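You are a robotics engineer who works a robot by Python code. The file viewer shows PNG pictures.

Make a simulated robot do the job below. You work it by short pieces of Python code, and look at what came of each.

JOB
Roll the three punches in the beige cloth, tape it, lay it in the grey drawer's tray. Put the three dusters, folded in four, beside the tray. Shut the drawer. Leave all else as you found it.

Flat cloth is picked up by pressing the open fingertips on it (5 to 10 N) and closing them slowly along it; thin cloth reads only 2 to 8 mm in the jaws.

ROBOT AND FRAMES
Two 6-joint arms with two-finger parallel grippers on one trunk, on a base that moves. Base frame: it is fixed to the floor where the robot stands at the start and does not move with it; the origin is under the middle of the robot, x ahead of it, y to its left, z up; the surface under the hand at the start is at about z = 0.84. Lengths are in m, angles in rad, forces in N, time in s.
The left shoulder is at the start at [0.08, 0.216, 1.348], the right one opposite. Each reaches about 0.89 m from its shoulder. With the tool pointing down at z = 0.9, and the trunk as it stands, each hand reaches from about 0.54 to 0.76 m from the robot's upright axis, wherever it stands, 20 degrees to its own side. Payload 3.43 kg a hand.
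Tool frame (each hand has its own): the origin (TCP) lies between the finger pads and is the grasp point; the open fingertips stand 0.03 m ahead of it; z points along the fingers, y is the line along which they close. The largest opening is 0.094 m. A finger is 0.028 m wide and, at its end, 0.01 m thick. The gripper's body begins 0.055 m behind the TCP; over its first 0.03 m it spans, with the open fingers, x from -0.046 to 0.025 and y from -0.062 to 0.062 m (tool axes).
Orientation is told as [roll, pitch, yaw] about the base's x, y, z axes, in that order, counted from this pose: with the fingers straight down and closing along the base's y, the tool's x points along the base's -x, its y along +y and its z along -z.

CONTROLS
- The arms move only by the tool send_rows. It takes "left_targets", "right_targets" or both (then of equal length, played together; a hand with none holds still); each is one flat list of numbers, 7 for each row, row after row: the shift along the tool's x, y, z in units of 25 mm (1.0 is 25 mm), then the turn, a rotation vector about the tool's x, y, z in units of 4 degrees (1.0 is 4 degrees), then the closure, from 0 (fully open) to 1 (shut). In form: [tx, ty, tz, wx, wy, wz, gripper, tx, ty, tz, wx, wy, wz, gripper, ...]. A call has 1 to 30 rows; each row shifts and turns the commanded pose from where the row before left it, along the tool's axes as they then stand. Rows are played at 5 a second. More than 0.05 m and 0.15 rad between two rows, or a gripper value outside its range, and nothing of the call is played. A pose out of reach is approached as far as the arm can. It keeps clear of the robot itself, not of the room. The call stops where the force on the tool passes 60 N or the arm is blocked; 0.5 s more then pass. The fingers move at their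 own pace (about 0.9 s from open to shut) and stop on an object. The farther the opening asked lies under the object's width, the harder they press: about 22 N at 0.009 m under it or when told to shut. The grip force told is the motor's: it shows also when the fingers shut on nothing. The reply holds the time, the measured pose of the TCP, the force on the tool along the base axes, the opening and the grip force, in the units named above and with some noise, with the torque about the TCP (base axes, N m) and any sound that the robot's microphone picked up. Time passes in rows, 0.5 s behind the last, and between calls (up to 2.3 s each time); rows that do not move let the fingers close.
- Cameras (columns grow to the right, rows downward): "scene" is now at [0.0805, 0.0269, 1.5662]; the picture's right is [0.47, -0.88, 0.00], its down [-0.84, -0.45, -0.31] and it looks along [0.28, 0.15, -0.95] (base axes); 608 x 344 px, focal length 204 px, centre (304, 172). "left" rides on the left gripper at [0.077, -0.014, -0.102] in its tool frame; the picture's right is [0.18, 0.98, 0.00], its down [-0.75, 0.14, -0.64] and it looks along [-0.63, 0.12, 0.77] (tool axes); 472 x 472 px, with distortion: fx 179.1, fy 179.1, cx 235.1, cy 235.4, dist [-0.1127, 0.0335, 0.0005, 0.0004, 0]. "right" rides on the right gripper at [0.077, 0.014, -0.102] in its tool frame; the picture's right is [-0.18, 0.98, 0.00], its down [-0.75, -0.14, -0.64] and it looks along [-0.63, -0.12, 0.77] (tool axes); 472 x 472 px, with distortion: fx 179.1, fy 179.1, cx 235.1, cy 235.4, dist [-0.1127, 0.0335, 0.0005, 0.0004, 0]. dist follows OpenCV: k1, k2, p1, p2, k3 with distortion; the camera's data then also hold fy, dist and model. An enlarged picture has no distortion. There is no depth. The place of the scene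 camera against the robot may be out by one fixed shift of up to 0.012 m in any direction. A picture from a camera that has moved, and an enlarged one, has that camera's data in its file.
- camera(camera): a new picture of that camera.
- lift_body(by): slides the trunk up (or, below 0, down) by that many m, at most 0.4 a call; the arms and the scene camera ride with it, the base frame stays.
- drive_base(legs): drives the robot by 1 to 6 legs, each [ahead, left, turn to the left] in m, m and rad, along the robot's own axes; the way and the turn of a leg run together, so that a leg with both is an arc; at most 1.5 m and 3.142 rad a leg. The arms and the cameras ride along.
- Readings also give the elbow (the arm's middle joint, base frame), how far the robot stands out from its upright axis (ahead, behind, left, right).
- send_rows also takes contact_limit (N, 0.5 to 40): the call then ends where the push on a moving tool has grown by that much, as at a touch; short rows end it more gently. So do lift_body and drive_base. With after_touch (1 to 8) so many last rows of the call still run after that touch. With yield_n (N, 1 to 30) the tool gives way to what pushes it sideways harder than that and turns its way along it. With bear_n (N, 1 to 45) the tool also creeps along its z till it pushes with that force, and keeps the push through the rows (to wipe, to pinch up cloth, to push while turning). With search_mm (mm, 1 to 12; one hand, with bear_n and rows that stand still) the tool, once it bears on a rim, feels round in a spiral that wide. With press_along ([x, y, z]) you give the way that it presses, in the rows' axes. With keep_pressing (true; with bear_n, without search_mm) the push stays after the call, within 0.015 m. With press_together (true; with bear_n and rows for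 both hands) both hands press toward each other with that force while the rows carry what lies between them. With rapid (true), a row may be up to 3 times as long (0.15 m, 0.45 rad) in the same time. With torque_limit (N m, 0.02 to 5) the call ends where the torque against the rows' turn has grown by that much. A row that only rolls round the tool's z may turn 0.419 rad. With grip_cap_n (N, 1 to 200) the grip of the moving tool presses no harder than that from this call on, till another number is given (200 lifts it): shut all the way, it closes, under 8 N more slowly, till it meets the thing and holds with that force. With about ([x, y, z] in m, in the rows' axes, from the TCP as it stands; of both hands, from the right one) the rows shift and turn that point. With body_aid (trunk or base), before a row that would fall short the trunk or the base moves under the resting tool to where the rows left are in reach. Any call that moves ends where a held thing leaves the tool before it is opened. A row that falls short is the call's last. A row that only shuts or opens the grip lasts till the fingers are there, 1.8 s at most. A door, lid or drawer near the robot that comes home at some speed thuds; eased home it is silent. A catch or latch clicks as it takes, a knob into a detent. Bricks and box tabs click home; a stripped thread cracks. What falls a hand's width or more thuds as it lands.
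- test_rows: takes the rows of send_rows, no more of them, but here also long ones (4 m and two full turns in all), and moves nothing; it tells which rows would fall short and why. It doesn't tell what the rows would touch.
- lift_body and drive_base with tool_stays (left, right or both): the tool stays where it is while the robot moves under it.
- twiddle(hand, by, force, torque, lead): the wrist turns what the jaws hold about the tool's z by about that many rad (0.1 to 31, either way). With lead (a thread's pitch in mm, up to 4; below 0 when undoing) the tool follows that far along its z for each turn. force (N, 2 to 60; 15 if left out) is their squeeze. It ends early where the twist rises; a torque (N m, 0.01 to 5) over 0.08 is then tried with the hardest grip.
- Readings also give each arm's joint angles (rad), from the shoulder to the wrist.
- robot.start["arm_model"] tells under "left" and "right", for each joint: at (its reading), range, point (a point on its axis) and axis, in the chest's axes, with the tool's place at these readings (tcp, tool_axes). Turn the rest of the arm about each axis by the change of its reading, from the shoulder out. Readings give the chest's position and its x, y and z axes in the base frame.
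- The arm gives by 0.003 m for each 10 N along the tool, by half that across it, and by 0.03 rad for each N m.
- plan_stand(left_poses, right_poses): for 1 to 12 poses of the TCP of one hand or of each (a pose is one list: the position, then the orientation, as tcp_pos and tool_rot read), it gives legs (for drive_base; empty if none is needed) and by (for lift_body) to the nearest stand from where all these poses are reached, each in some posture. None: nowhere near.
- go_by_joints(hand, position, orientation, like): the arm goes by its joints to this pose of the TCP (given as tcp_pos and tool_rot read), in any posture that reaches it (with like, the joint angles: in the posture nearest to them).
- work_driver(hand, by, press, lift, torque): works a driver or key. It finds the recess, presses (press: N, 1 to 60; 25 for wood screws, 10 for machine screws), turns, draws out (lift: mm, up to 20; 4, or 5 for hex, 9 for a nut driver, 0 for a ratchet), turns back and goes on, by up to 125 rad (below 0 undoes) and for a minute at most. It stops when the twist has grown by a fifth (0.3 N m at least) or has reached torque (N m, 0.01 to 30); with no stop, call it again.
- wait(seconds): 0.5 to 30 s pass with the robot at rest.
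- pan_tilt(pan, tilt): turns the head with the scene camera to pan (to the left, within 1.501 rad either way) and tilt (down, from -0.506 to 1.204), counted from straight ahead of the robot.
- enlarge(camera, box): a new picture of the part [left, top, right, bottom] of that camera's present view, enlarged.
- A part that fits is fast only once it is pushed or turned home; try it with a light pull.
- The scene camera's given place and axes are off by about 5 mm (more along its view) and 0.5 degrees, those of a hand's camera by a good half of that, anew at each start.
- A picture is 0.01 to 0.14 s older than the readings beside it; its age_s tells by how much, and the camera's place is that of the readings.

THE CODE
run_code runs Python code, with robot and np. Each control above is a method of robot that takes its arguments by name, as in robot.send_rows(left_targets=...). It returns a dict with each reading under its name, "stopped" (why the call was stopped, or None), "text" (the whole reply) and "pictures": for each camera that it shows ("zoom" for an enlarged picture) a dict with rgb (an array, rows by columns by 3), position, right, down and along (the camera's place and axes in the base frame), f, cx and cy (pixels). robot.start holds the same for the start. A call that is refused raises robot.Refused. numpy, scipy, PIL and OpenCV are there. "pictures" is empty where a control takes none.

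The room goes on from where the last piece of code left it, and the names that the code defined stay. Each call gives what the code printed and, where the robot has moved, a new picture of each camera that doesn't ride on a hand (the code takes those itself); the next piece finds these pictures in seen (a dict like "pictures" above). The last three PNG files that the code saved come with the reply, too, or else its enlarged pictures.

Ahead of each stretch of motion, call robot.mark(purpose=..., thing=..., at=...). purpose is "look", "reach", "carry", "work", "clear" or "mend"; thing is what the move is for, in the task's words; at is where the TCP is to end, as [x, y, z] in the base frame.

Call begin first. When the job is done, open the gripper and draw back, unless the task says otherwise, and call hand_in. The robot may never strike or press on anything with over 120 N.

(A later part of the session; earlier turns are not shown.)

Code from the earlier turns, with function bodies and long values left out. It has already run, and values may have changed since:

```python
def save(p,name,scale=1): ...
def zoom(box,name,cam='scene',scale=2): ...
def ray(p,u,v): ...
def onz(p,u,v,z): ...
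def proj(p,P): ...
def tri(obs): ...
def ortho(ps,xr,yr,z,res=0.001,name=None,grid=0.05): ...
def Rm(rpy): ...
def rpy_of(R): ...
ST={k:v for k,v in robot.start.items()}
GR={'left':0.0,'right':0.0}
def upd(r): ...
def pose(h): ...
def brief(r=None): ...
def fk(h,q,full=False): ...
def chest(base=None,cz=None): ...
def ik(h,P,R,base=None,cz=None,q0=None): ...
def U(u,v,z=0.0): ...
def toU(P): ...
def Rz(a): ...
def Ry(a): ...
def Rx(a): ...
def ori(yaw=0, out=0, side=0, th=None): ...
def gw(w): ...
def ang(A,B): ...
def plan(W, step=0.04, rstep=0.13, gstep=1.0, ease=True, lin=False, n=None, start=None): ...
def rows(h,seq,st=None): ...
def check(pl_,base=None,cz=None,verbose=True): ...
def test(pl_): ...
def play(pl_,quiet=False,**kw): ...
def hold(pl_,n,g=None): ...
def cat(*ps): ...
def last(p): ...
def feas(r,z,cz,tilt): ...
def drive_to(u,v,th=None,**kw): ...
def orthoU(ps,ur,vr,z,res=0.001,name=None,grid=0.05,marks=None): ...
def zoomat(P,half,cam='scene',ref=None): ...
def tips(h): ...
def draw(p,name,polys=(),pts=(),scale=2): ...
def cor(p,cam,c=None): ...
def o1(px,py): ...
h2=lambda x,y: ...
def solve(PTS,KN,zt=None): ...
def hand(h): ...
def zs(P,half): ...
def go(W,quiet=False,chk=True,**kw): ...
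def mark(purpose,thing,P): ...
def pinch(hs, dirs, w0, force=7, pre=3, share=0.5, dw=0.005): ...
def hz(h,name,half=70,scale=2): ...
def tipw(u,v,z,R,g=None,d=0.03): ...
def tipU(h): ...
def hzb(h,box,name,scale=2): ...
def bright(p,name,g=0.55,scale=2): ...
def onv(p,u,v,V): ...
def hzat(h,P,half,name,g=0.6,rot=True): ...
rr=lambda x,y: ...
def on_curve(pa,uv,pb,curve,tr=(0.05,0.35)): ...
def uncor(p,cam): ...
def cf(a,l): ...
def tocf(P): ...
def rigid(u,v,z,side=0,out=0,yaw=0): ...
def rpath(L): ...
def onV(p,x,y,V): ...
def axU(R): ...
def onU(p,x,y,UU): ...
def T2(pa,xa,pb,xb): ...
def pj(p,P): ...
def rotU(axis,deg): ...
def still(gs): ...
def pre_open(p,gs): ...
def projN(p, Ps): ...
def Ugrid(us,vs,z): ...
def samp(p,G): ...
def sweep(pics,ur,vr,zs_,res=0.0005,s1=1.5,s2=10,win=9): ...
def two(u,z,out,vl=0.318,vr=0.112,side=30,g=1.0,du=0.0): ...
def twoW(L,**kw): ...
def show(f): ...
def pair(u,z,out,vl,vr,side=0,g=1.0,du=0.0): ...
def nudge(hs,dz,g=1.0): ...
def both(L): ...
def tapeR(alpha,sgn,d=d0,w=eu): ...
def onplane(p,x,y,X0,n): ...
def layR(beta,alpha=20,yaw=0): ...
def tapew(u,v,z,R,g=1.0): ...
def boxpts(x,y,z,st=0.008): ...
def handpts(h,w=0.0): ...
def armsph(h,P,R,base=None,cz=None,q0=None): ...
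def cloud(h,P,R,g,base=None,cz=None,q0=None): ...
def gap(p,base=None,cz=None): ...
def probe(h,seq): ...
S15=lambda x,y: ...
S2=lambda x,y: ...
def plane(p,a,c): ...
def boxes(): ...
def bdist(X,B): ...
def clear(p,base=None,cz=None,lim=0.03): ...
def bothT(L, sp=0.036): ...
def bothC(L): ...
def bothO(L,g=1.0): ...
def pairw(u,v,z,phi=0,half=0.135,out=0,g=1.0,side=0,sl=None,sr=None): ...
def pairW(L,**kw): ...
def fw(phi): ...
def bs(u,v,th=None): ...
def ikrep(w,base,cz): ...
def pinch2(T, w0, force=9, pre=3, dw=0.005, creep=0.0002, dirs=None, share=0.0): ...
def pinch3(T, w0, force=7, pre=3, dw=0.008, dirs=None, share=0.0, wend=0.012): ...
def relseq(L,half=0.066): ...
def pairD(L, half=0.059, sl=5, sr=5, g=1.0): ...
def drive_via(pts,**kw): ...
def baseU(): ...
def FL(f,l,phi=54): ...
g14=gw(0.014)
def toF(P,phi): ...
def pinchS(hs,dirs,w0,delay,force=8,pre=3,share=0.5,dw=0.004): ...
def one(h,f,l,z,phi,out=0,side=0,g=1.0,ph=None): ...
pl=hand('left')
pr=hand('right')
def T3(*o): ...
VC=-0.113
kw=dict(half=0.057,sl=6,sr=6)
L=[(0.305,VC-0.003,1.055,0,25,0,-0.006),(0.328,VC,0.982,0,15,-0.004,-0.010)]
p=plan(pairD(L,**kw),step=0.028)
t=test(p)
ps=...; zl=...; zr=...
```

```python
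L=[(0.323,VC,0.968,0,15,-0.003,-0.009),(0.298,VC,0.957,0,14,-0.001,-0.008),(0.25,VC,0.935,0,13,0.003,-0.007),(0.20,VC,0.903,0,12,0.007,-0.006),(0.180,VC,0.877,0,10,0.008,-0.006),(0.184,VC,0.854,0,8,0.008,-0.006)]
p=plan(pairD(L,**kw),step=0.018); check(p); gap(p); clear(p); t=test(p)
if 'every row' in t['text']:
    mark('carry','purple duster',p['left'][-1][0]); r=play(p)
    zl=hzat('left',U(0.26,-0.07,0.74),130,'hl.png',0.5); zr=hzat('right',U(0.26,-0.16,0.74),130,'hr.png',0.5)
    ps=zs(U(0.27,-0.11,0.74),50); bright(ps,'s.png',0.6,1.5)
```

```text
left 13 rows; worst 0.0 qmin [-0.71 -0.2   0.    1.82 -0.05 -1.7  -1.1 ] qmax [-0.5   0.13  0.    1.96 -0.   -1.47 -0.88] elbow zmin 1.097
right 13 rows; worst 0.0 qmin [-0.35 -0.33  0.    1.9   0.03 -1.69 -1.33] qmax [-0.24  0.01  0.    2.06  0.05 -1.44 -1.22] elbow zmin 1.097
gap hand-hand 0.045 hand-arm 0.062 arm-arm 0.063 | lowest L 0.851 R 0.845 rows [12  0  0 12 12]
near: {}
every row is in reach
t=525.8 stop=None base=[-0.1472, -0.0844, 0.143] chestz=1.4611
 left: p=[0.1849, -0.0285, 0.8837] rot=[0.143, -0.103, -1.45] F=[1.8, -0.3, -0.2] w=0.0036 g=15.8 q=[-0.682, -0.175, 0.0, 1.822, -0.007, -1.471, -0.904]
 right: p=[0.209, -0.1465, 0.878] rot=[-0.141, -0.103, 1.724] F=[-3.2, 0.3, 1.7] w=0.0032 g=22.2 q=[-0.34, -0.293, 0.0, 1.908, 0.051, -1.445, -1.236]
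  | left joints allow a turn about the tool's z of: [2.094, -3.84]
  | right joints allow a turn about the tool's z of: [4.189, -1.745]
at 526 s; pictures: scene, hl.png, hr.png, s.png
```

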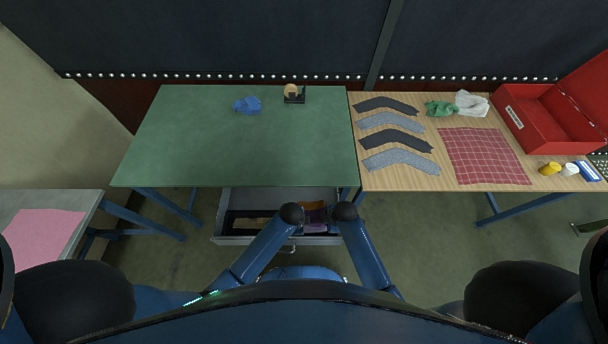

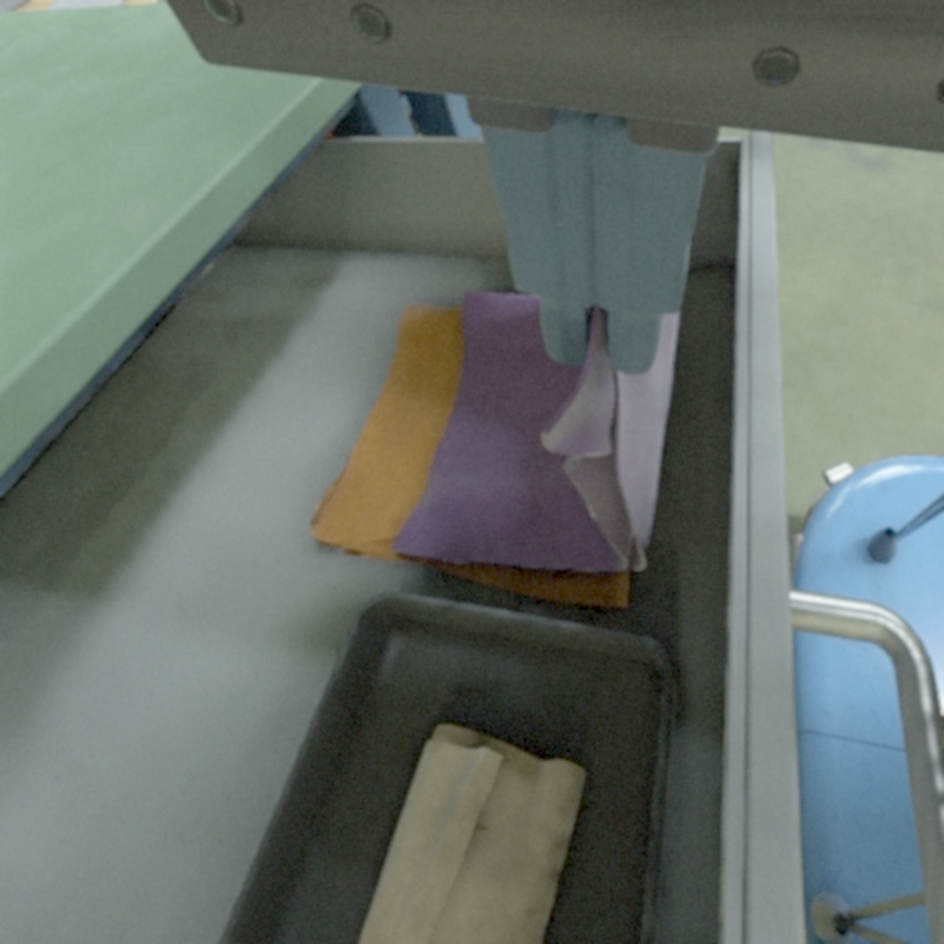

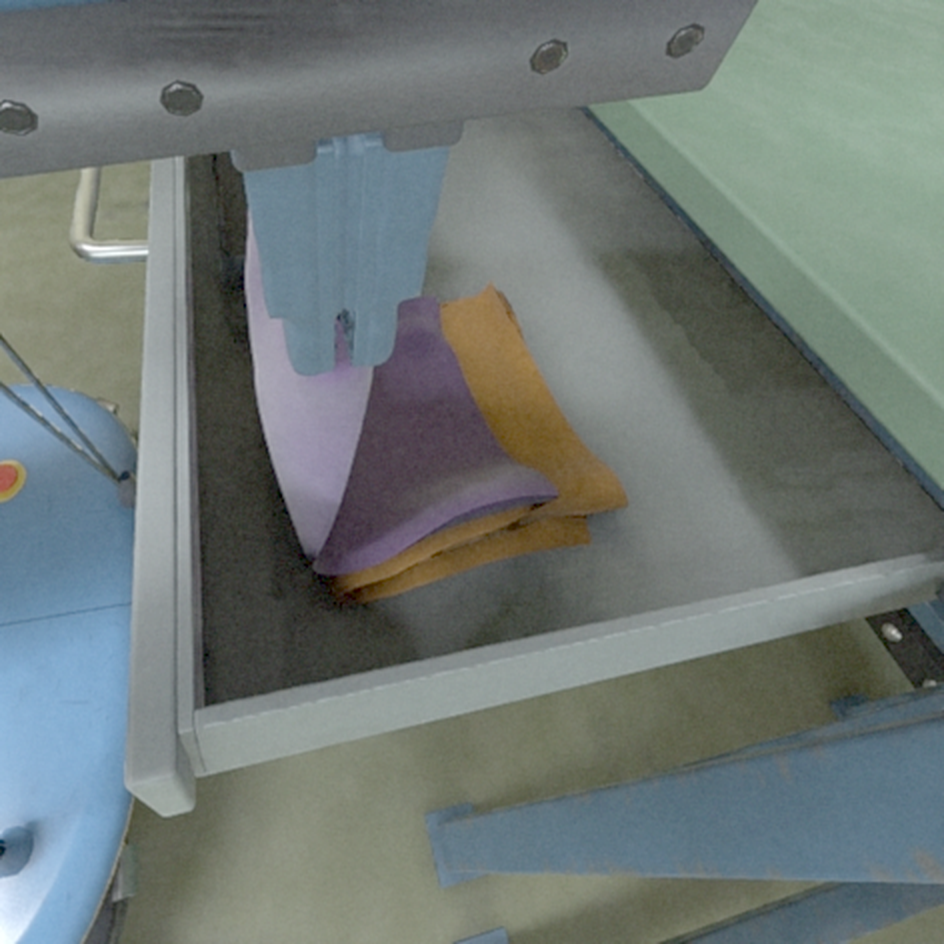

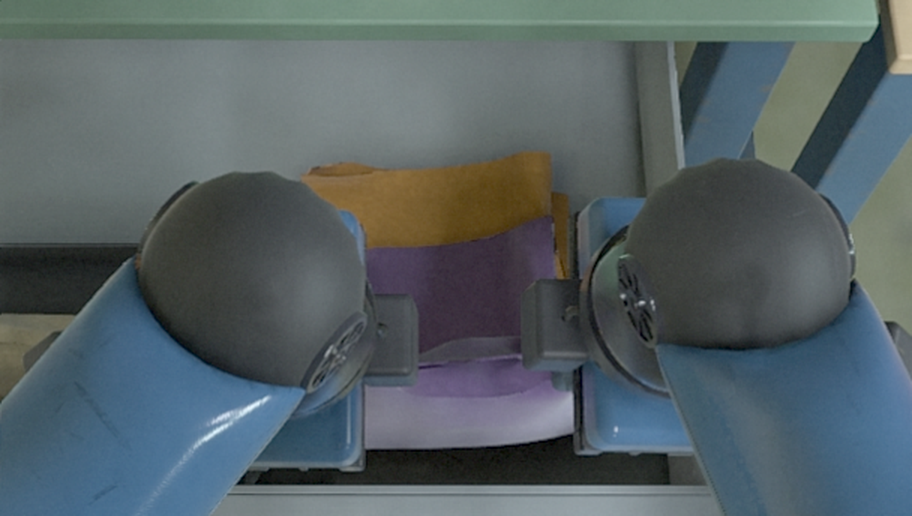

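```python
print('end right',T3((ps,*S15(552,216)),(zr,*rr(558,495)),(zl,*rr(465,295))))
print('end left',toU(onz(zl,*rr(393,550),0.699)),toU(onz(zr,*rr(438,298),0.699)))
print('end mid',toU(onz(ps,*S15(440,245),0.70)),toU(onz(ps,*S15(368,249),0.70)))
print('bend right',T3((ps,*S15(574,436)),(zr,*rr(314,570))), toU(onz(zr,*rr(314,570),0.708)))
print('bend left',toU(onz(zl,*rr(645,568),0.705)))
print('bend mid',toU(onz(ps,*S15(450,449),0.715)))
print('front wall top inner',toU(onz(ps,*S15(450,485),0.78)),toU(onz(zr,*rr(197,712),0.78)),toU(onz(zl,*rr(729,600),0.78)))
print('orange far',toU(onz(ps,*S15(550,153),0.697)),toU(onz(ps,*S15(303,177),0.697)))
print(tipU('left'),tipU('right'))
```

```text
end right (array([ 0.312, -0.175,  0.713]), array([0.001, 0.001, 0.001]))
end left [ 0.299 -0.038  0.699] [ 0.3   -0.044  0.699]
end mid [ 0.299 -0.115  0.7  ] [ 0.296 -0.075  0.7  ]
bend right (array([ 0.197, -0.184,  0.697]), array([0.001, 0.001])) [ 0.197 -0.187  0.708]
bend left [ 0.185 -0.045  0.705]
bend mid [ 0.184 -0.118  0.715]
front wall top inner [ 0.152 -0.114  0.78 ] [ 0.153 -0.235  0.78 ] [ 0.151 -0.018  0.78 ]
orange far [ 0.356 -0.178  0.697] [ 0.34  -0.038  0.697]
[ 0.184 -0.056  0.854] [ 0.192 -0.17   0.848]
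at 526 s; pictures: none, as the robot has not moved
```

```python
VC=-0.111
L=[(0.195,VC,0.833,0,8,0.008,-0.005),(0.226,VC,0.811,0,9,0.007,-0.004),(0.250,VC,0.778,0,11,0.006,-0.002),(0.257,VC,0.745,0,14,0.005,0.0),(0.256,VC,0.721,0,16,0.005,0.002)]
p=plan(pairD(L,**kw),step=0.018); check(p); gap(p); clear(p); t=test(p)
if 'every row' in t['text']:
    mark('work','purple duster',p['left'][-1][0]); r=play(p)
    zl=hzat('left',U(0.24,-0.06,0.72),130,'hl.png',0.5); zr=hzat('right',U(0.24,-0.17,0.72),130,'hr.png',0.5)
    ps=zs(U(0.27,-0.11,0.74),50); bright(ps,'s.png',0.6,1.5)
```

```text
left 10 rows; worst 0.0 qmin [-0.67 -0.16  0.    1.16 -0.08 -1.44 -1.01] qmax [-0.58  0.03  0.    1.78  0.   -0.89 -0.91] elbow zmin 1.097
right 10 rows; worst 0.0 qmin [-0.34 -0.28  0.    1.29  0.02 -1.42 -1.3 ] qmax [-0.28 -0.09  0.    1.87  0.05 -0.9  -1.24] elbow zmin 1.097
gap hand-hand 0.045 hand-arm 0.062 arm-arm 0.063 | lowest L 0.717 R 0.719 rows [9 0 7 9 9]
near: {('left', 'front'): (0.0173, 9), ('left', 'trayR'): (0.0192, 9), ('right', 'front'): (0.0226, 9), ('right', 'rwall'): (0.0273, 9)}
every row is in reach
t=528.3 stop=None base=[-0.1472, -0.0844, 0.143] chestz=1.4611
 left: p=[0.2516, -0.0173, 0.7495] rot=[0.279, -0.105, -1.468] F=[1.5, 2.8, 0.2] w=0.0036 g=15.6 q=[-0.597, 0.021, 0.0, 1.164, -0.079, -0.894, -0.958]
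 right: p=[0.2726, -0.1356, 0.7516] rot=[-0.274, -0.105, 1.733] F=[-2.2, 0.4, 0.8] w=0.0032 g=21.5 q=[-0.3, -0.093, 0.0, 1.295, 0.026, -0.909, -1.288]
  | left joints allow a turn about the tool's z of: [1.92, -3.84]
  | right joints allow a turn about the tool's z of: [4.189, -1.745]
at 528 s; pictures: scene, hl.png, hr.png, s.png
```

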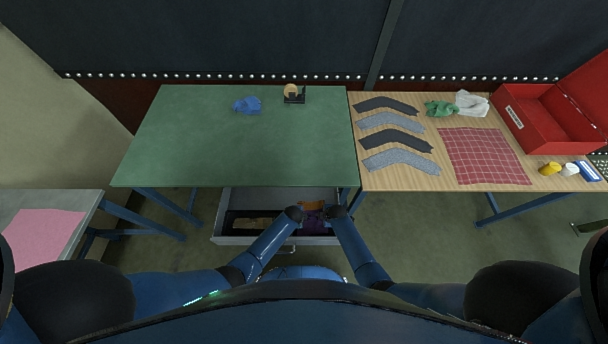

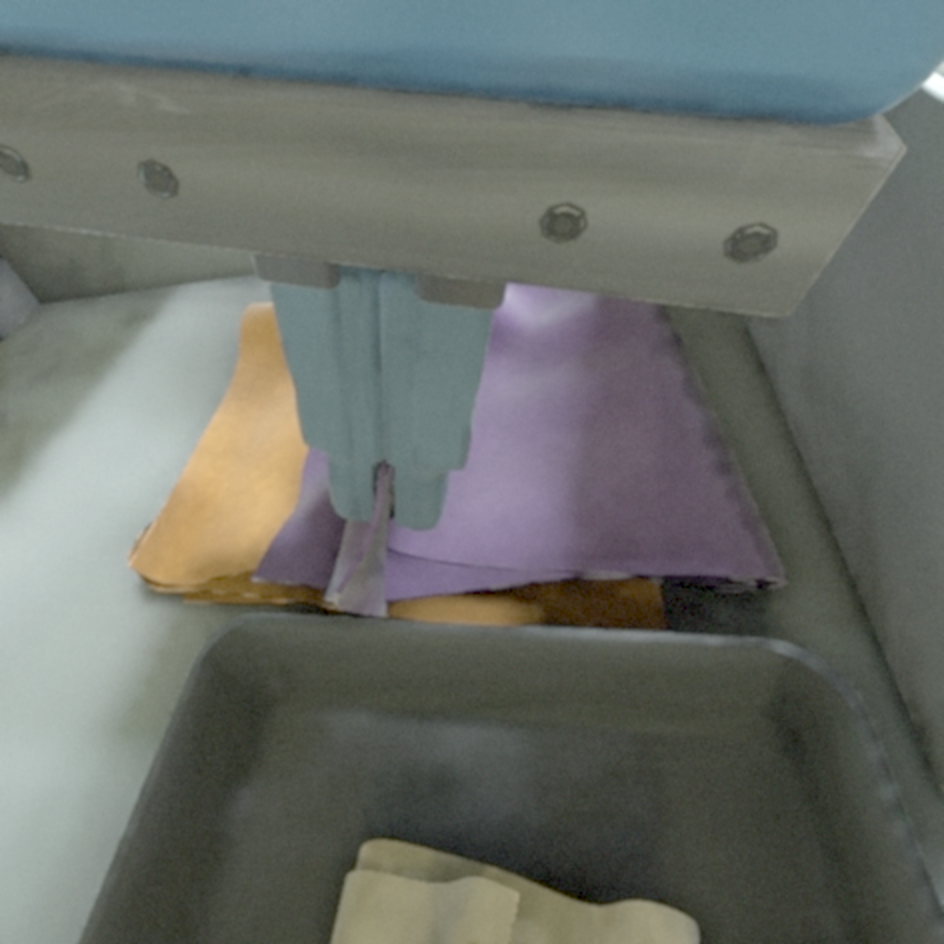

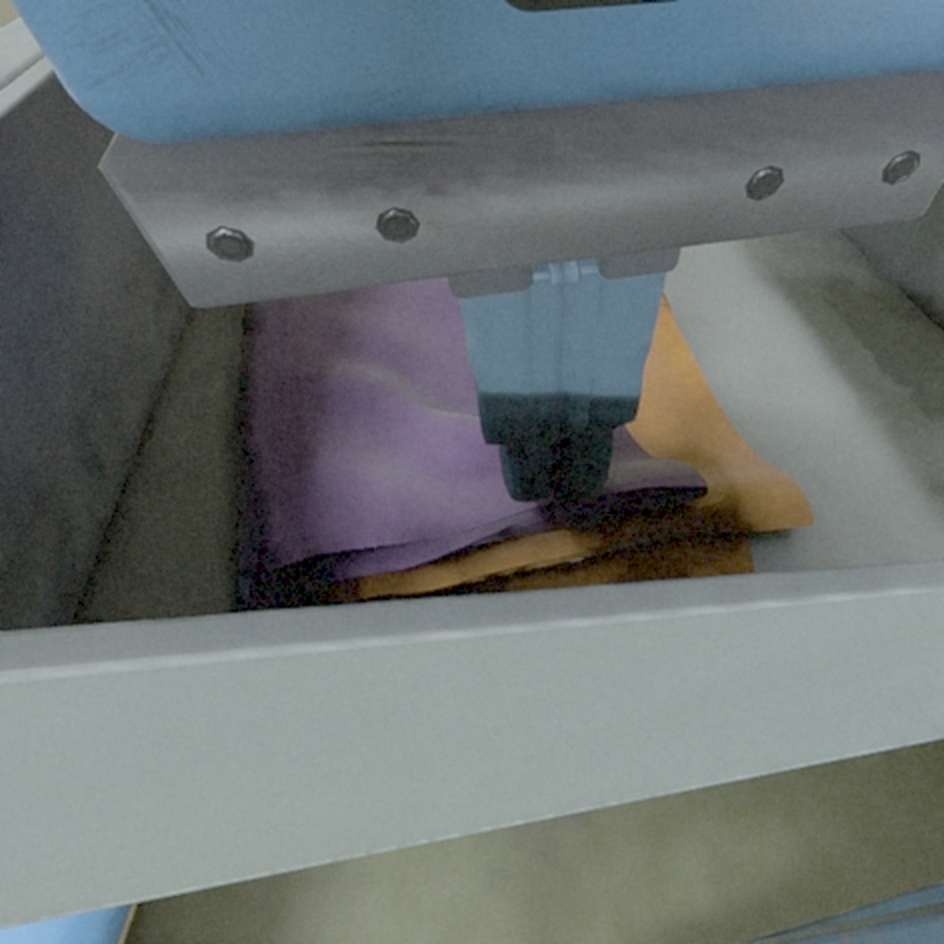

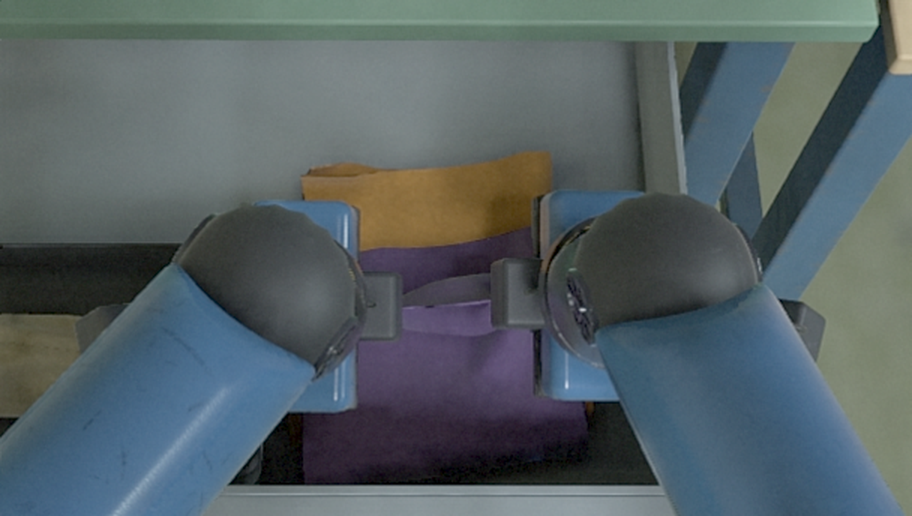

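```python
p0=still({'left':g14,'right':g14})
L=[(0.273,VC,0.719,0,20,0.006,0.002),(0.296,VC,0.719,0,24,0.008,0.003),(0.301,VC,0.731,0,25,0.008,0.002)]
p1=plan(pairD(L,g=g14,**kw),step=0.012,start=last(p0))
L=[(0.285,VC,0.79,0,20,0.004,0,{'half':0.06}),(0.275,VC,0.87,0,14,0,0,{'half':0.075}),(0.29,VC+0.02,0.935,0,14,0,0,{'half':0.12,'sl':2,'sr':2})]
p2=plan(pairD(L,g=gw(0.02),**kw),start=last(p1))
p=cat(p0,p1,p2); check(p); gap(p); clear(p); t=test(p)
if 'every row' in t['text']:
    mark('clear','purple duster',p['left'][-1][0]); r=play(p)
    zl=hzat('left',U(0.24,-0.1,0.72),70,'hl.png',0.5); zr=hzat('right',U(0.24,-0.12,0.72),70,'hr.png',0.5)
    ps=zs(U(0.25,-0.11,0.72),40); bright(ps,'s.png',0.5,1.5)
```

```text
left 14 rows; worst 0.0 qmin [-0.6  -0.05  0.    1.06 -0.21 -1.65 -1.23] qmax [-0.36  0.07  0.    1.94 -0.03 -0.73 -0.9 ] elbow zmin 1.098
right 14 rows; worst 0.0 qmin [-0.3  -0.15  0.    1.2  -0.03 -1.65 -1.39] qmax [-0.18 -0.04  0.    1.99  0.05 -0.73 -1.28] elbow zmin 1.097
gap hand-hand 0.044 hand-arm 0.063 arm-arm 0.063 | lowest L 0.711 R 0.714 rows [4 6 3 4 3]
near: {('left', 'front'): (0.0166, 0), ('left', 'trayR'): (0.0167, 4), ('left', 'floor'): (0.0268, 4), ('left', 'trayF'): (0.0204, 4), ('right', 'front'): (0.0222, 0), ('right', 'rwall'): (0.0258, 4), ('right', 'floor'): (0.0297, 3)}
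every row is in reach
t=536.4 stop=None base=[-0.1472, -0.0844, 0.143] chestz=1.4611
 left: p=[0.2771, 0.0679, 0.965] rot=[0.239, -0.035, -1.443] F=[-0.2, 2.1, 0.3] w=0.0196 g=0.2 q=[-0.356, -0.044, 0.0, 1.941, -0.047, -1.66, -1.236]
 right: p=[0.3082, -0.1715, 0.964] rot=[-0.248, -0.033, 1.71] F=[-2.1, -0.1, -0.7] w=0.02 g=0.1 q=[-0.19, -0.099, 0.0, 1.995, -0.016, -1.646, -1.377]
  | left joints allow a turn about the tool's z of: [1.745, -4.189]
  | right joints allow a turn about the tool's z of: [4.363, -1.571]
at 536 s; pictures: scene, hl.png, hr.png, s.png
```

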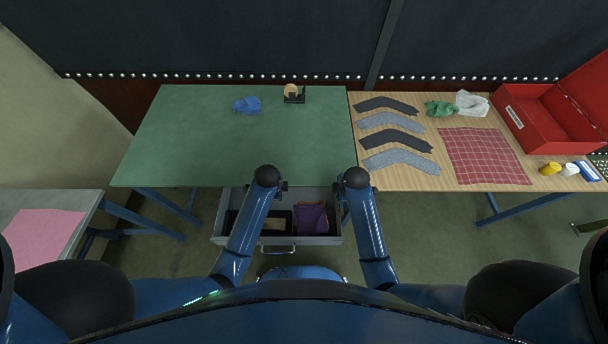

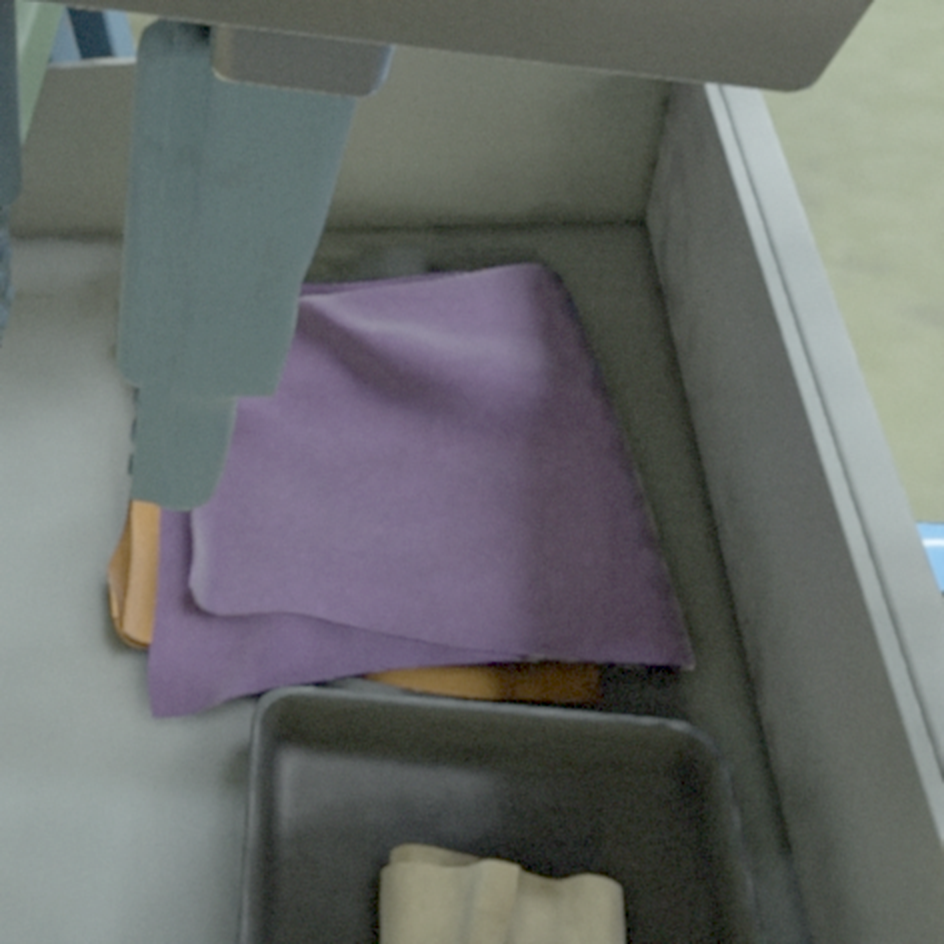

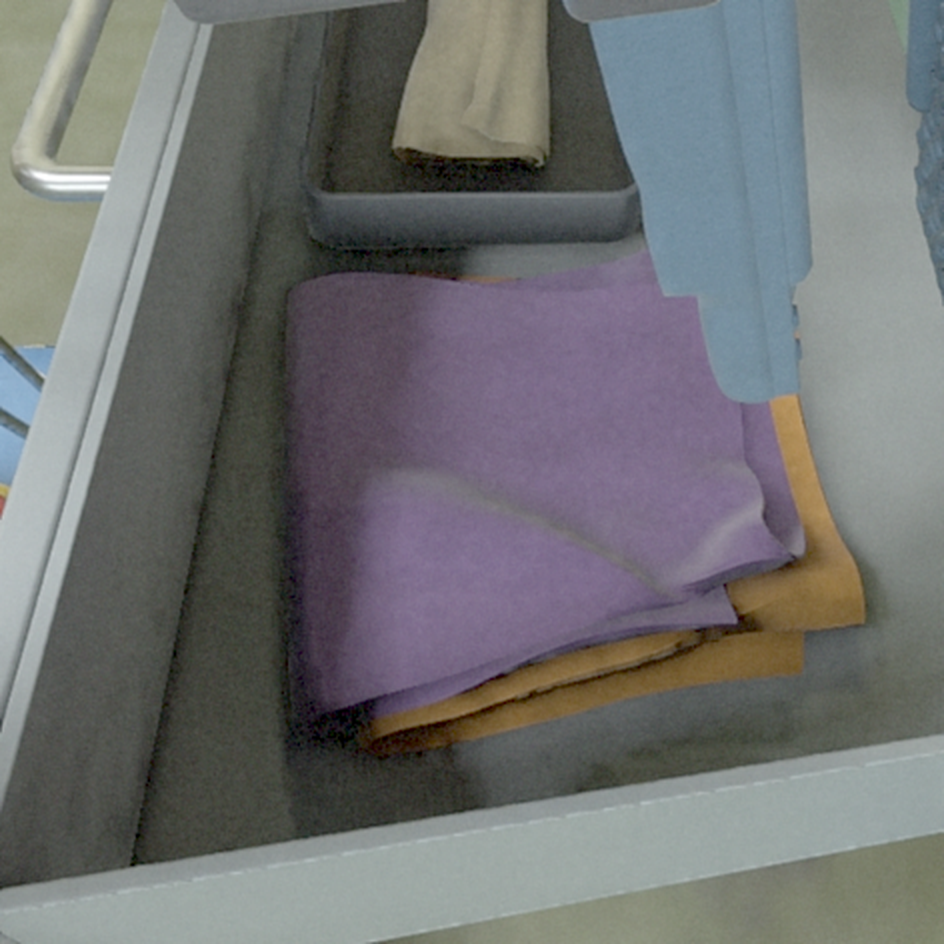

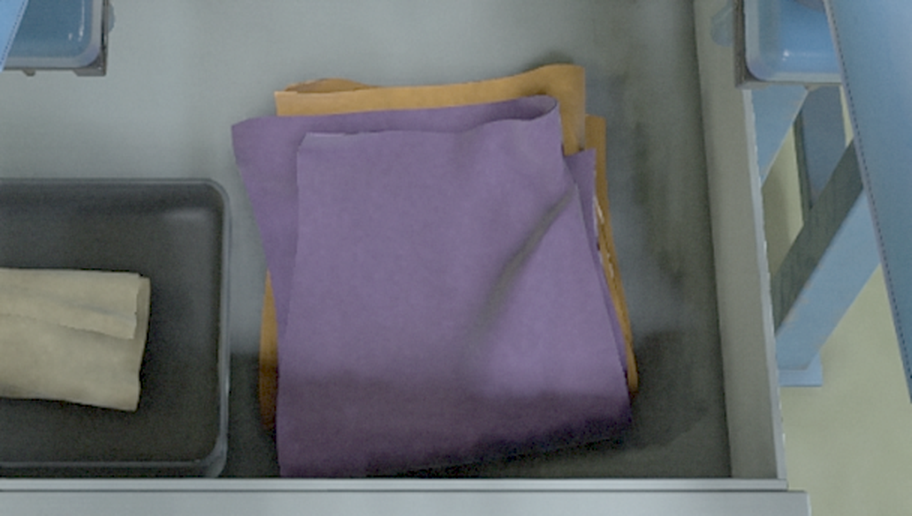

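```python
ps=zs(U(0.875,0.26,0.85),24); bright(ps,'s.png',0.8,1.5)
psB0=ps
print(robot.start['text'][:1500])
print(ST['trunk travel'] if 'trunk travel' in ST else [k for k in ST])
```

```text
t: 0.0
left_tcp_pos: [0.3068, 0.2411, 0.8564]
left_tool_rot: [-0.002, 0.0, 0.0]
left_force: [0.0, 0.0, 0.0]
left_moment: [0.0, 0.0, 0.0]
left_width: 0.094
left_gripper_force: 0.0
left_joint angles: [0.113, -0.335, 0.0, 2.238, 0.002, -1.902, -0.113]
left_elbow: [-0.004, 0.206, 0.993]
right_tcp_pos: [0.4473, -0.1086, 0.8757]
right_tool_rot: [0.0, 0.0, 0.0]
right_force: [0.0, 0.0, 0.0]
right_moment: [0.0, 0.0, 0.0]
right_width: 0.094
right_gripper_force: 0.1
right_joint angles: [-0.283, 0.106, 0.0, 1.864, 0.0, -1.97, 0.283]
right_elbow: [0.153, -0.194, 0.991]
trunk travel left (down, up): [-0.679, 0.161]
robot x, y, heading: [-0.0006, 0.0016, 0.002]
stands out: [0.5, 0.33, 0.31, 0.31]
chest position: [0.0002, 0.0, 1.3474]
chest axes: [[1.0, 0.0, -0.0001], [0.0, 1.0, 0.0], [0.0001, 0.0, 1.0]]
head pan, tilt: [0.49, 1.25]
['stopped', 'text', 't', 'left_tcp_pos', 'left_tool_rot', 'left_force', 'left_moment', 'left_width', 'left_gripper_force', 'left_joint angles', 'left_elbow', 'right_tcp_pos', 'right_tool_rot', 'right_force', 'right_moment', 'right_width', 'right_gripper_force', 'right_joint angles', 'right_elbow', 'trunk travel left (down, up)', 'robot x, y, heading', 'stands out', 'chest position', 'chest axes', 'head pan, tilt', 'pictures', 'arm_model', "right joints allow a turn about the tool's z of", 'stopped in row 9 (right hand)', 'left_mean force', 'right_mean force', "left joints allow a turn about the tool's z of", 'stopped in row 6 (left hand)', 'stopped in row 7 (right hand)', 'taken']
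at 536 s; pictures: s.png
```

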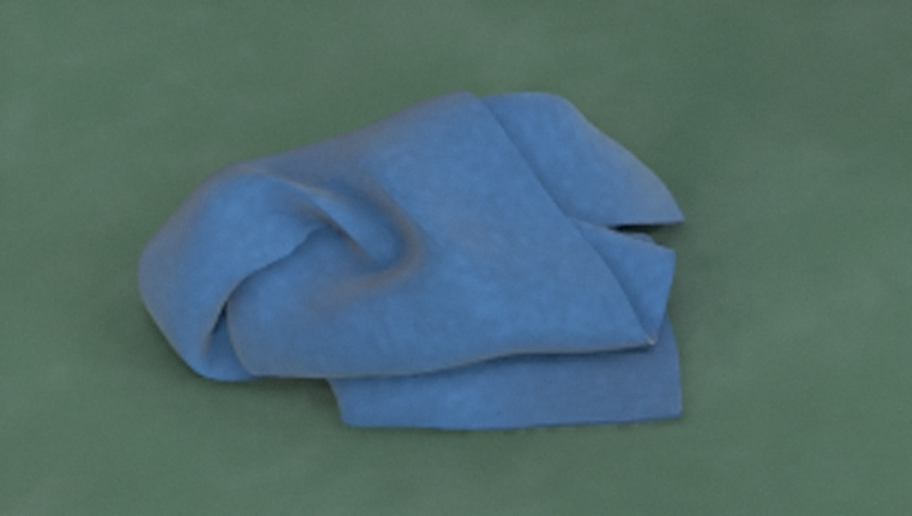

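```python
mark('reach','blue duster',U(0.59,0.34,0.965))
r=drive_via([(-0.005,0.42),(0.14,0.495)]); brief(r); print(baseU(),tipU('left'),tipU('right'))
ps=zs(U(0.875,0.26,0.85),26); bright(ps,'s.png',0.8,1.5); psB1=ps
zr=hzat('right',U(0.875,0.26,0.85),45,'hr.png',0.7)
```

```text
t=541.4 stop=None base=[0.0672, 0.5072, 0.14] chestz=1.4611
 left: p=[0.4969, 0.6588, 0.9638] rot=[0.239, -0.035, -1.449] F=[2.0, 2.1, -0.9] w=0.0196 g=0.0 q=[-0.356, -0.044, 0.0, 1.939, -0.049, -1.656, -1.236]
 right: p=[0.5264, 0.4191, 0.9638] rot=[-0.246, -0.031, 1.705] F=[-1.6, -0.1, 0.5] w=0.02 g=0.1 q=[-0.19, -0.099, 0.0, 1.995, -0.016, -1.646, -1.377]
[0.135 0.493] [0.588 0.585 0.935] [0.585 0.345 0.935]
at 541 s; pictures: scene, s.png, hr.png
```

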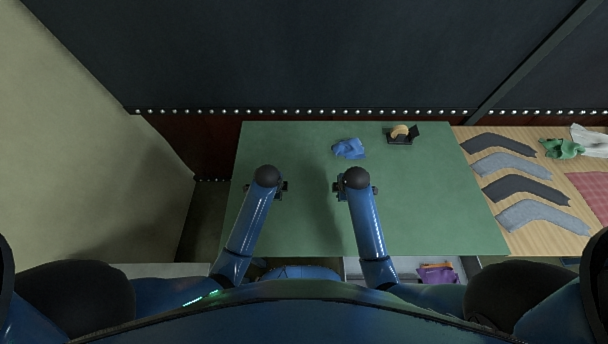

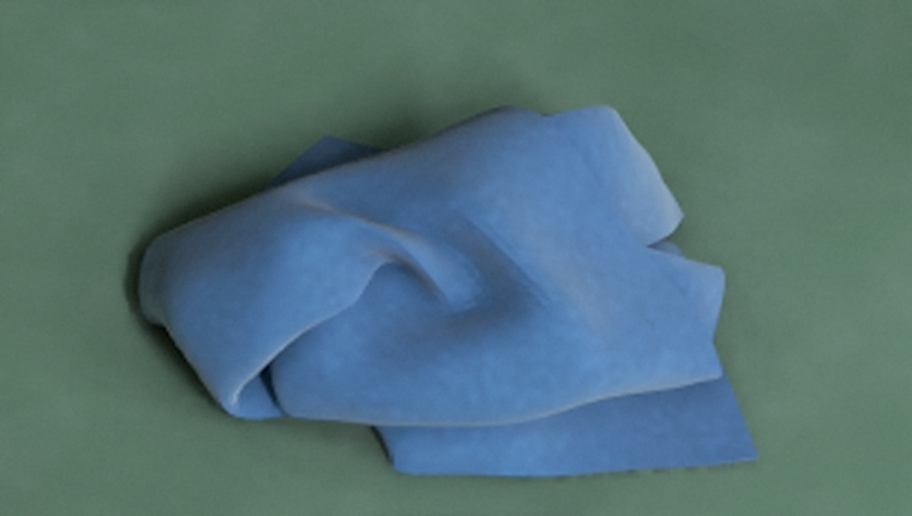

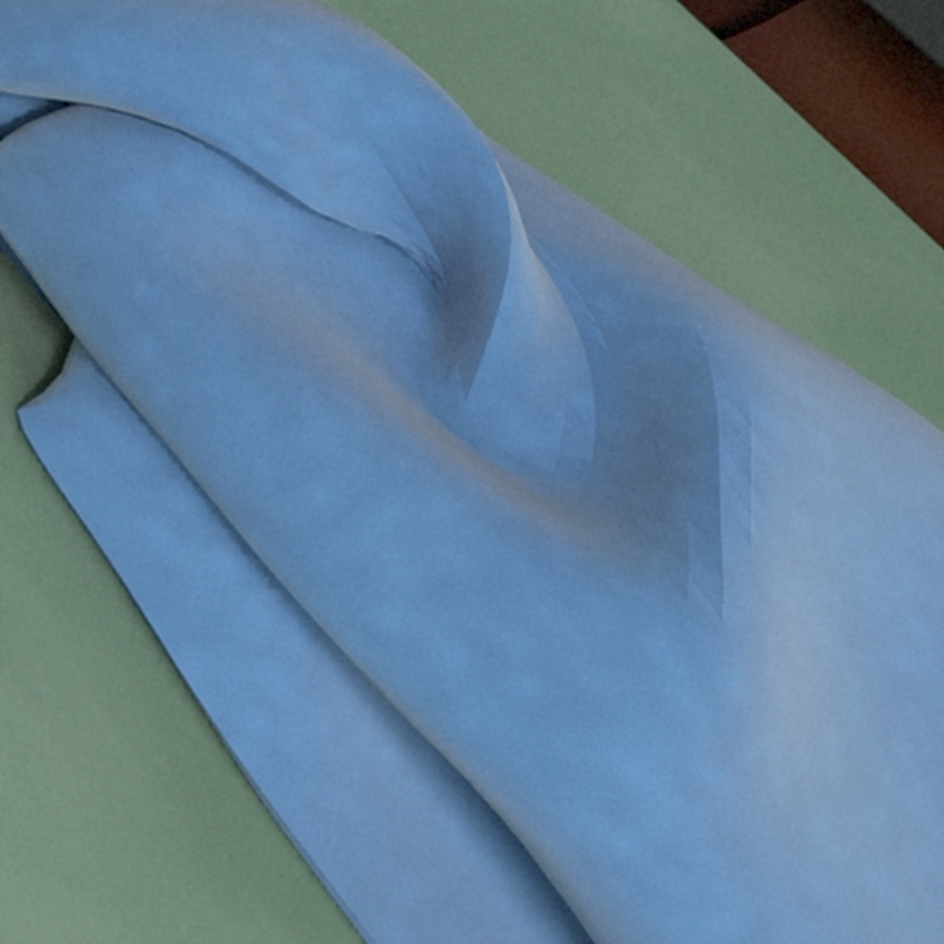

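```python
zr=hzat('right',U(0.87,0.25,0.85),75,'hr.png',0.8)
pr=hand('right'); print(proj(pr,U(0.87,0.25,0.85)))
zl=hzat('left',U(0.87,0.26,0.85),30,'hl.png',0.7)
for n,a,b in[('corner near-right',(680,415),(757,458)),('near-left',(345,426),(396,468)),('tip1',(655,345),(721,376)),('tip2',(675,252),(723,268)),('tip3',(683,220),(683,216)),('left fold',(208,377),(232,412))]:
    print(n,T3((psB0,*S15(*a)),(psB1,*S15(*b))))
print('far corner',toU(onz(psB1,*S15(330,137),0.842)))
```

```text
[[ 48.142 127.781]]
corner near-right (array([0.817, 0.175, 0.841]), array([0., 0.]))
near-left (array([0.813, 0.278, 0.839]), array([0.001, 0.001]))
tip1 (array([0.839, 0.184, 0.849]), array([0., 0.]))
tip2 (array([0.873, 0.18 , 0.855]), array([0., 0.]))
tip3 (array([0.903, 0.184, 0.841]), array([0., 0.]))
left fold (array([0.832, 0.323, 0.84 ]), array([0., 0.]))
far corner [0.93  0.286 0.842]
at 541 s; pictures: hr.png, hl.png
```

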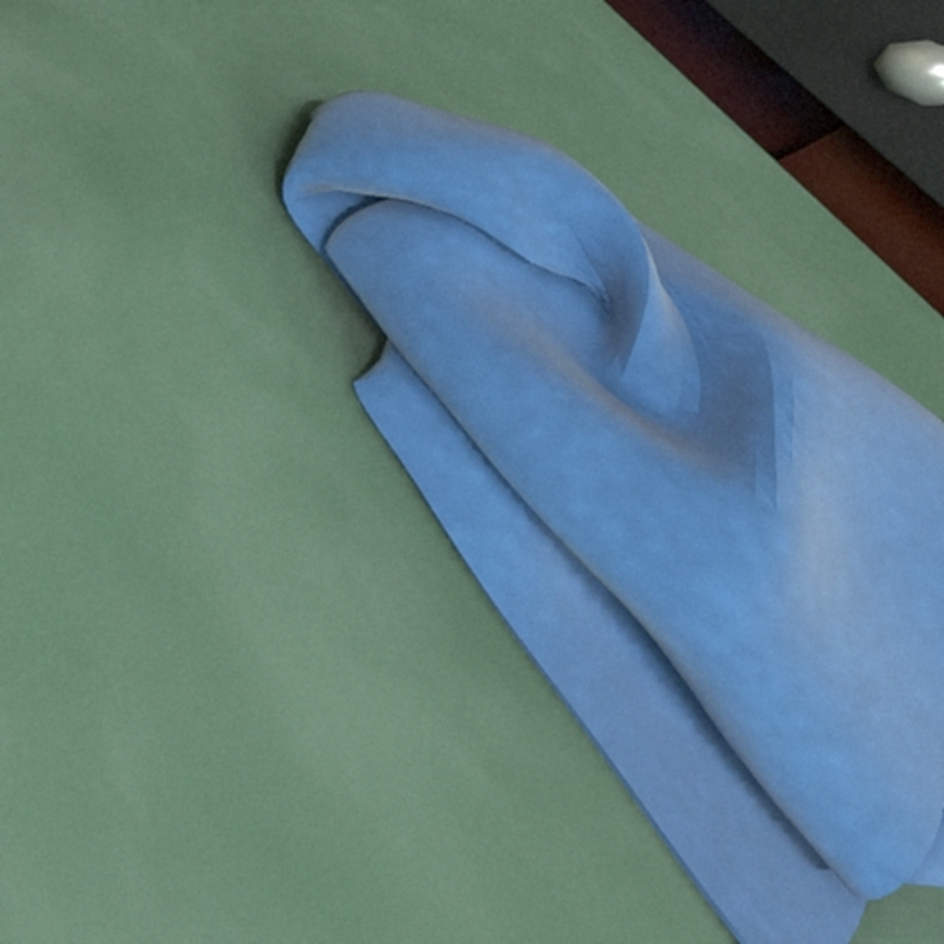

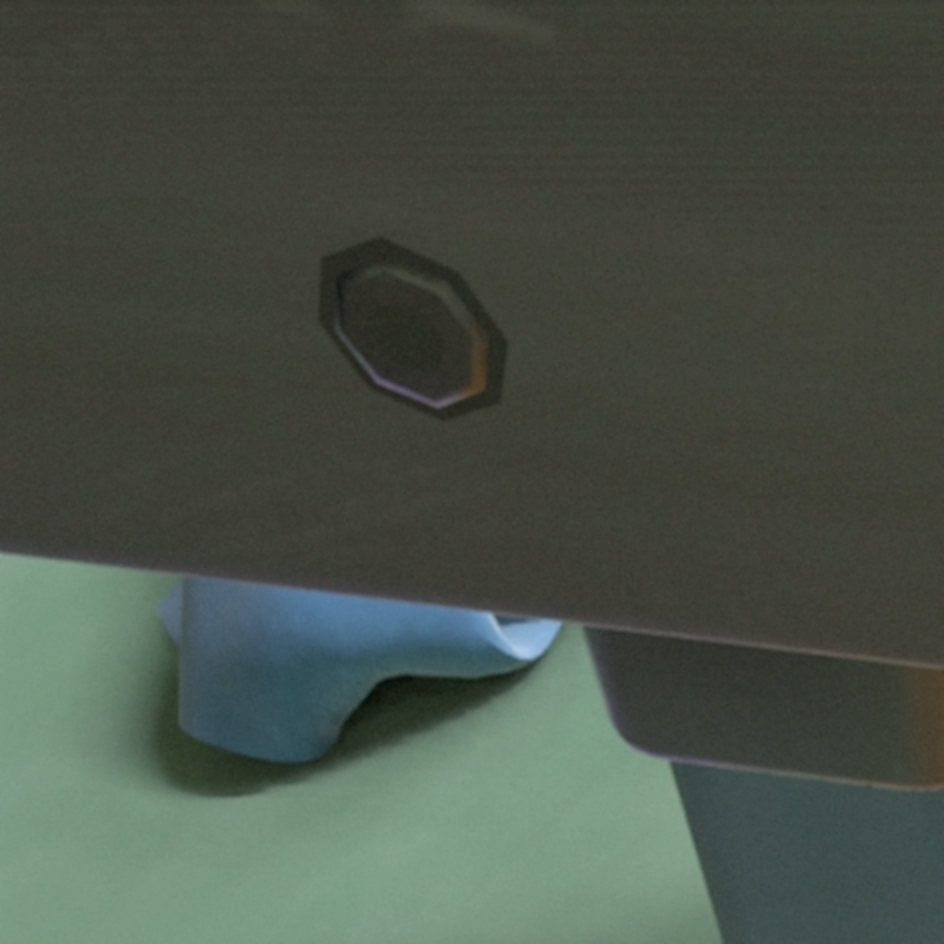

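```python
Rv=ori(0,0,0)
for cz in(1.46,1.42,1.40,1.38,1.36,1.34):
    o=[]
    for v_,z_ in((0.192,0.842),(0.212,0.842),(0.192,0.875)):
        q,e,el=ik('right',*tipw(0.823,v_,z_,Rv)[:2],None,cz,ST['right_joint angles']); o.append((round(e,4),np.round(q,2).tolist()))
    print(cz,o)
zr=hzat('right',U(0.84,0.19,0.85),50,'hr.png',0.8)
z=cor(robot.enlarge(camera='right',box=[0,20,110,130])['pictures']['zoom'],'right'); q=dict(z); q['rgb']=np.rot90(np.asarray(z['rgb']),2); bright(q,'hr2.png',0.8)
print(proj(pr,U(0.817,0.175,0.841)))
```

```text
1.46 [(0.0301, [0.15, 0.89, 0.0, 0.22, 0.0, -1.02, -0.14]), (0.0284, [0.11, 0.89, 0.0, 0.22, 0.0, -1.02, -0.11]), (0.0168, [0.15, 0.94, 0.0, 0.22, 0.0, -1.1, -0.14])]
1.42 [(0.0141, [0.15, 0.95, 0.0, 0.22, 0.0, -1.12, -0.14]), (0.0125, [0.11, 0.95, 0.0, 0.22, 0.0, -1.13, -0.11]), (0.0025, [0.15, 1.0, 0.0, 0.22, 0.0, -1.21, -0.14])]
1.4 [(0.0069, [0.15, 0.98, 0.0, 0.22, 0.0, -1.18, -0.14]), (0.0053, [0.11, 0.98, 0.0, 0.22, 0.0, -1.18, -0.11]), (0.0, [0.15, 0.91, 0.0, 0.47, 0.0, -1.38, -0.14])]
1.38 [(0.0001, [0.15, 1.01, 0.0, 0.22, 0.0, -1.23, -0.14]), (0.0, [0.11, 0.94, 0.0, 0.37, 0.0, -1.31, -0.11]), (0.0, [0.15, 0.87, 0.0, 0.62, 0.0, -1.49, -0.14])]
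1.36 [(0.0, [0.15, 0.89, 0.0, 0.53, 0.0, -1.42, -0.14]), (0.0, [0.11, 0.87, 0.0, 0.57, 0.0, -1.44, -0.11]), (0.0, [0.15, 0.85, 0.0, 0.72, 0.0, -1.57, -0.14])]
1.34 [(0.0, [0.15, 0.86, 0.0, 0.66, 0.0, -1.52, -0.14]), (0.0, [0.11, 0.84, 0.0, 0.69, 0.0, -1.53, -0.11]), (0.0, [0.15, 0.84, 0.0, 0.8, 0.0, -1.64, -0.14])]
[[ 1.346 18.694]]
at 541 s; pictures: hr.png, hr2.png
```

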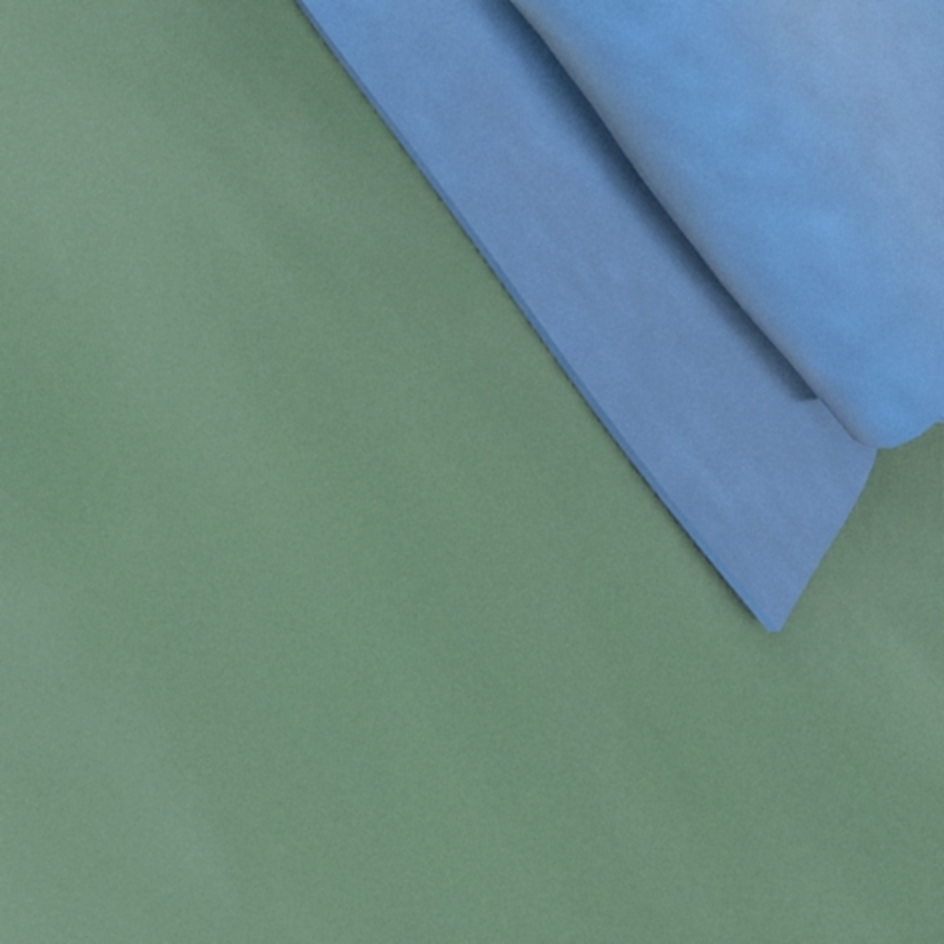

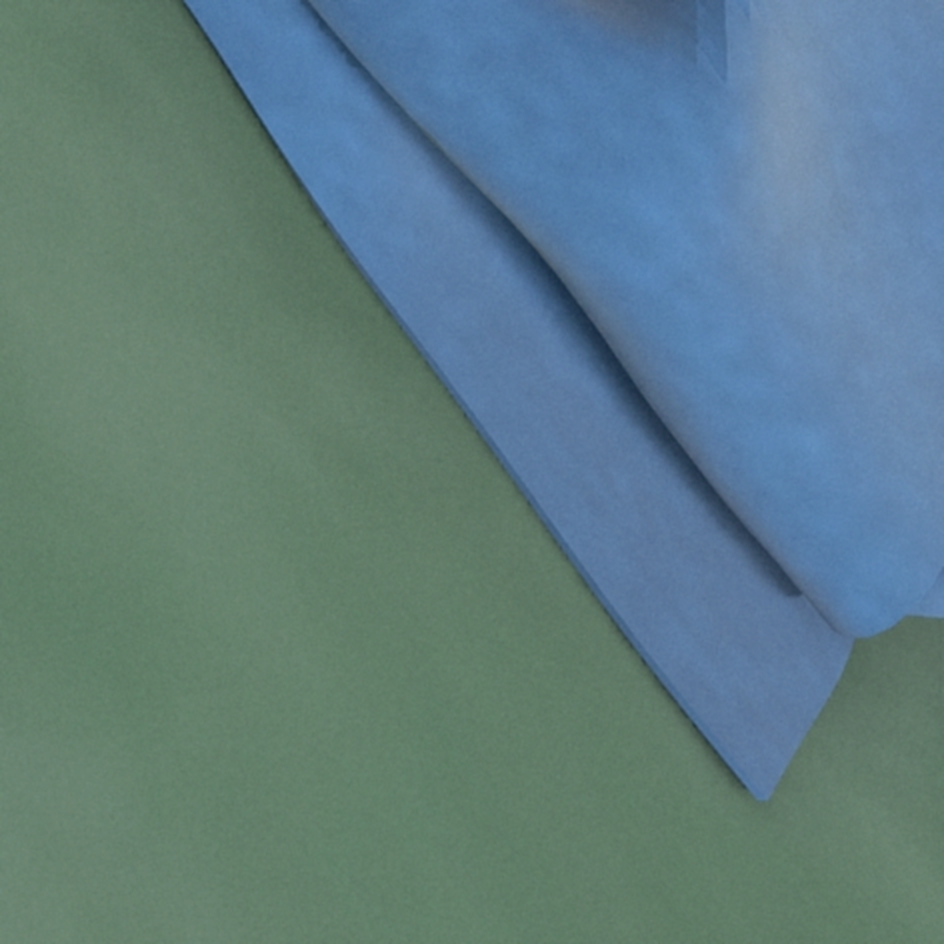

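```python
g40=gw(0.040)
W={'right':[tipw(0.72,0.26,0.958,ori(42,11,0),gw(0.03)),tipw(0.819,0.1925,0.972,ori(0,0,0),g40)],
   'left':[tipw(0.59,0.60,0.937,ori(-90,19,-2),GR['left']),tipw(0.59,0.61,0.94,ori(-90,24,-2),GR['left'])]}
p=plan(W); check(p); gap(p); t=test(p)
print(ik('left',*W['left'][-1][:2],None,1.356))
if 'every row' in t['text']:
    mark('reach','blue duster',U(0.819,0.1925,0.897)); r=play(p,quiet=True); print(ST['chest position'],tipU('right'))
    dz=0.868-tipU('right')[2]
    r=upd(robot.lift_body(by=float(dz),tool_stays='left')); brief(r); print(tipU('right'),tipU('left'))
    zr=hzat('right',U(*tipU('right')),90,'hr.png',0.7)
```

```text
right 14 rows; worst 0.0 qmin [-0.16 -0.06  0.    0.75 -0.01 -1.69 -1.34] qmax [ 0.15  0.83  0.    1.96  0.01 -1.57 -0.14] elbow zmin 1.097
left 14 rows; worst 0.0 qmin [-0.35 -0.15  0.    1.92 -0.1  -1.65 -1.26] qmax [-0.32 -0.03  0.    2.02 -0.05 -1.46 -1.24] elbow zmin 1.097
gap hand-hand 0.162 hand-arm 0.171 arm-arm 0.163 | lowest L 0.929 R 0.931 rows [0 0 0 0 0]
every row is in reach
(array([-0.322, -0.047,  0.   ,  2.265, -0.099, -1.808, -1.29 ]), 1.1086608990566797e-08, array([0.136, 0.728, 0.993]))
[0.0707, 0.5073, 1.4611] [0.818 0.191 0.973]
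t=546.7 stop=None base=[0.067, 0.5071, 0.14] chestz=1.3565
 left: p=[0.4896, 0.682, 0.9689] rot=[0.417, -0.035, -1.44] F=[1.1, 2.1, 0.2] w=0.0196 g=0.0 q=[-0.323, -0.058, 0.0, 2.283, -0.101, -1.815, -1.29]
 right: p=[0.7847, 0.2994, 0.898] rot=[0.003, 0.0, 0.138] F=[-2.4, -1.3, 0.3] w=0.0388 g=0.1 q=[0.145, 0.806, 0.0, 0.791, 0.003, -1.597, -0.147]
[0.818 0.191 0.868] [0.589 0.609 0.941]
at 547 s; pictures: scene, hr.png
```

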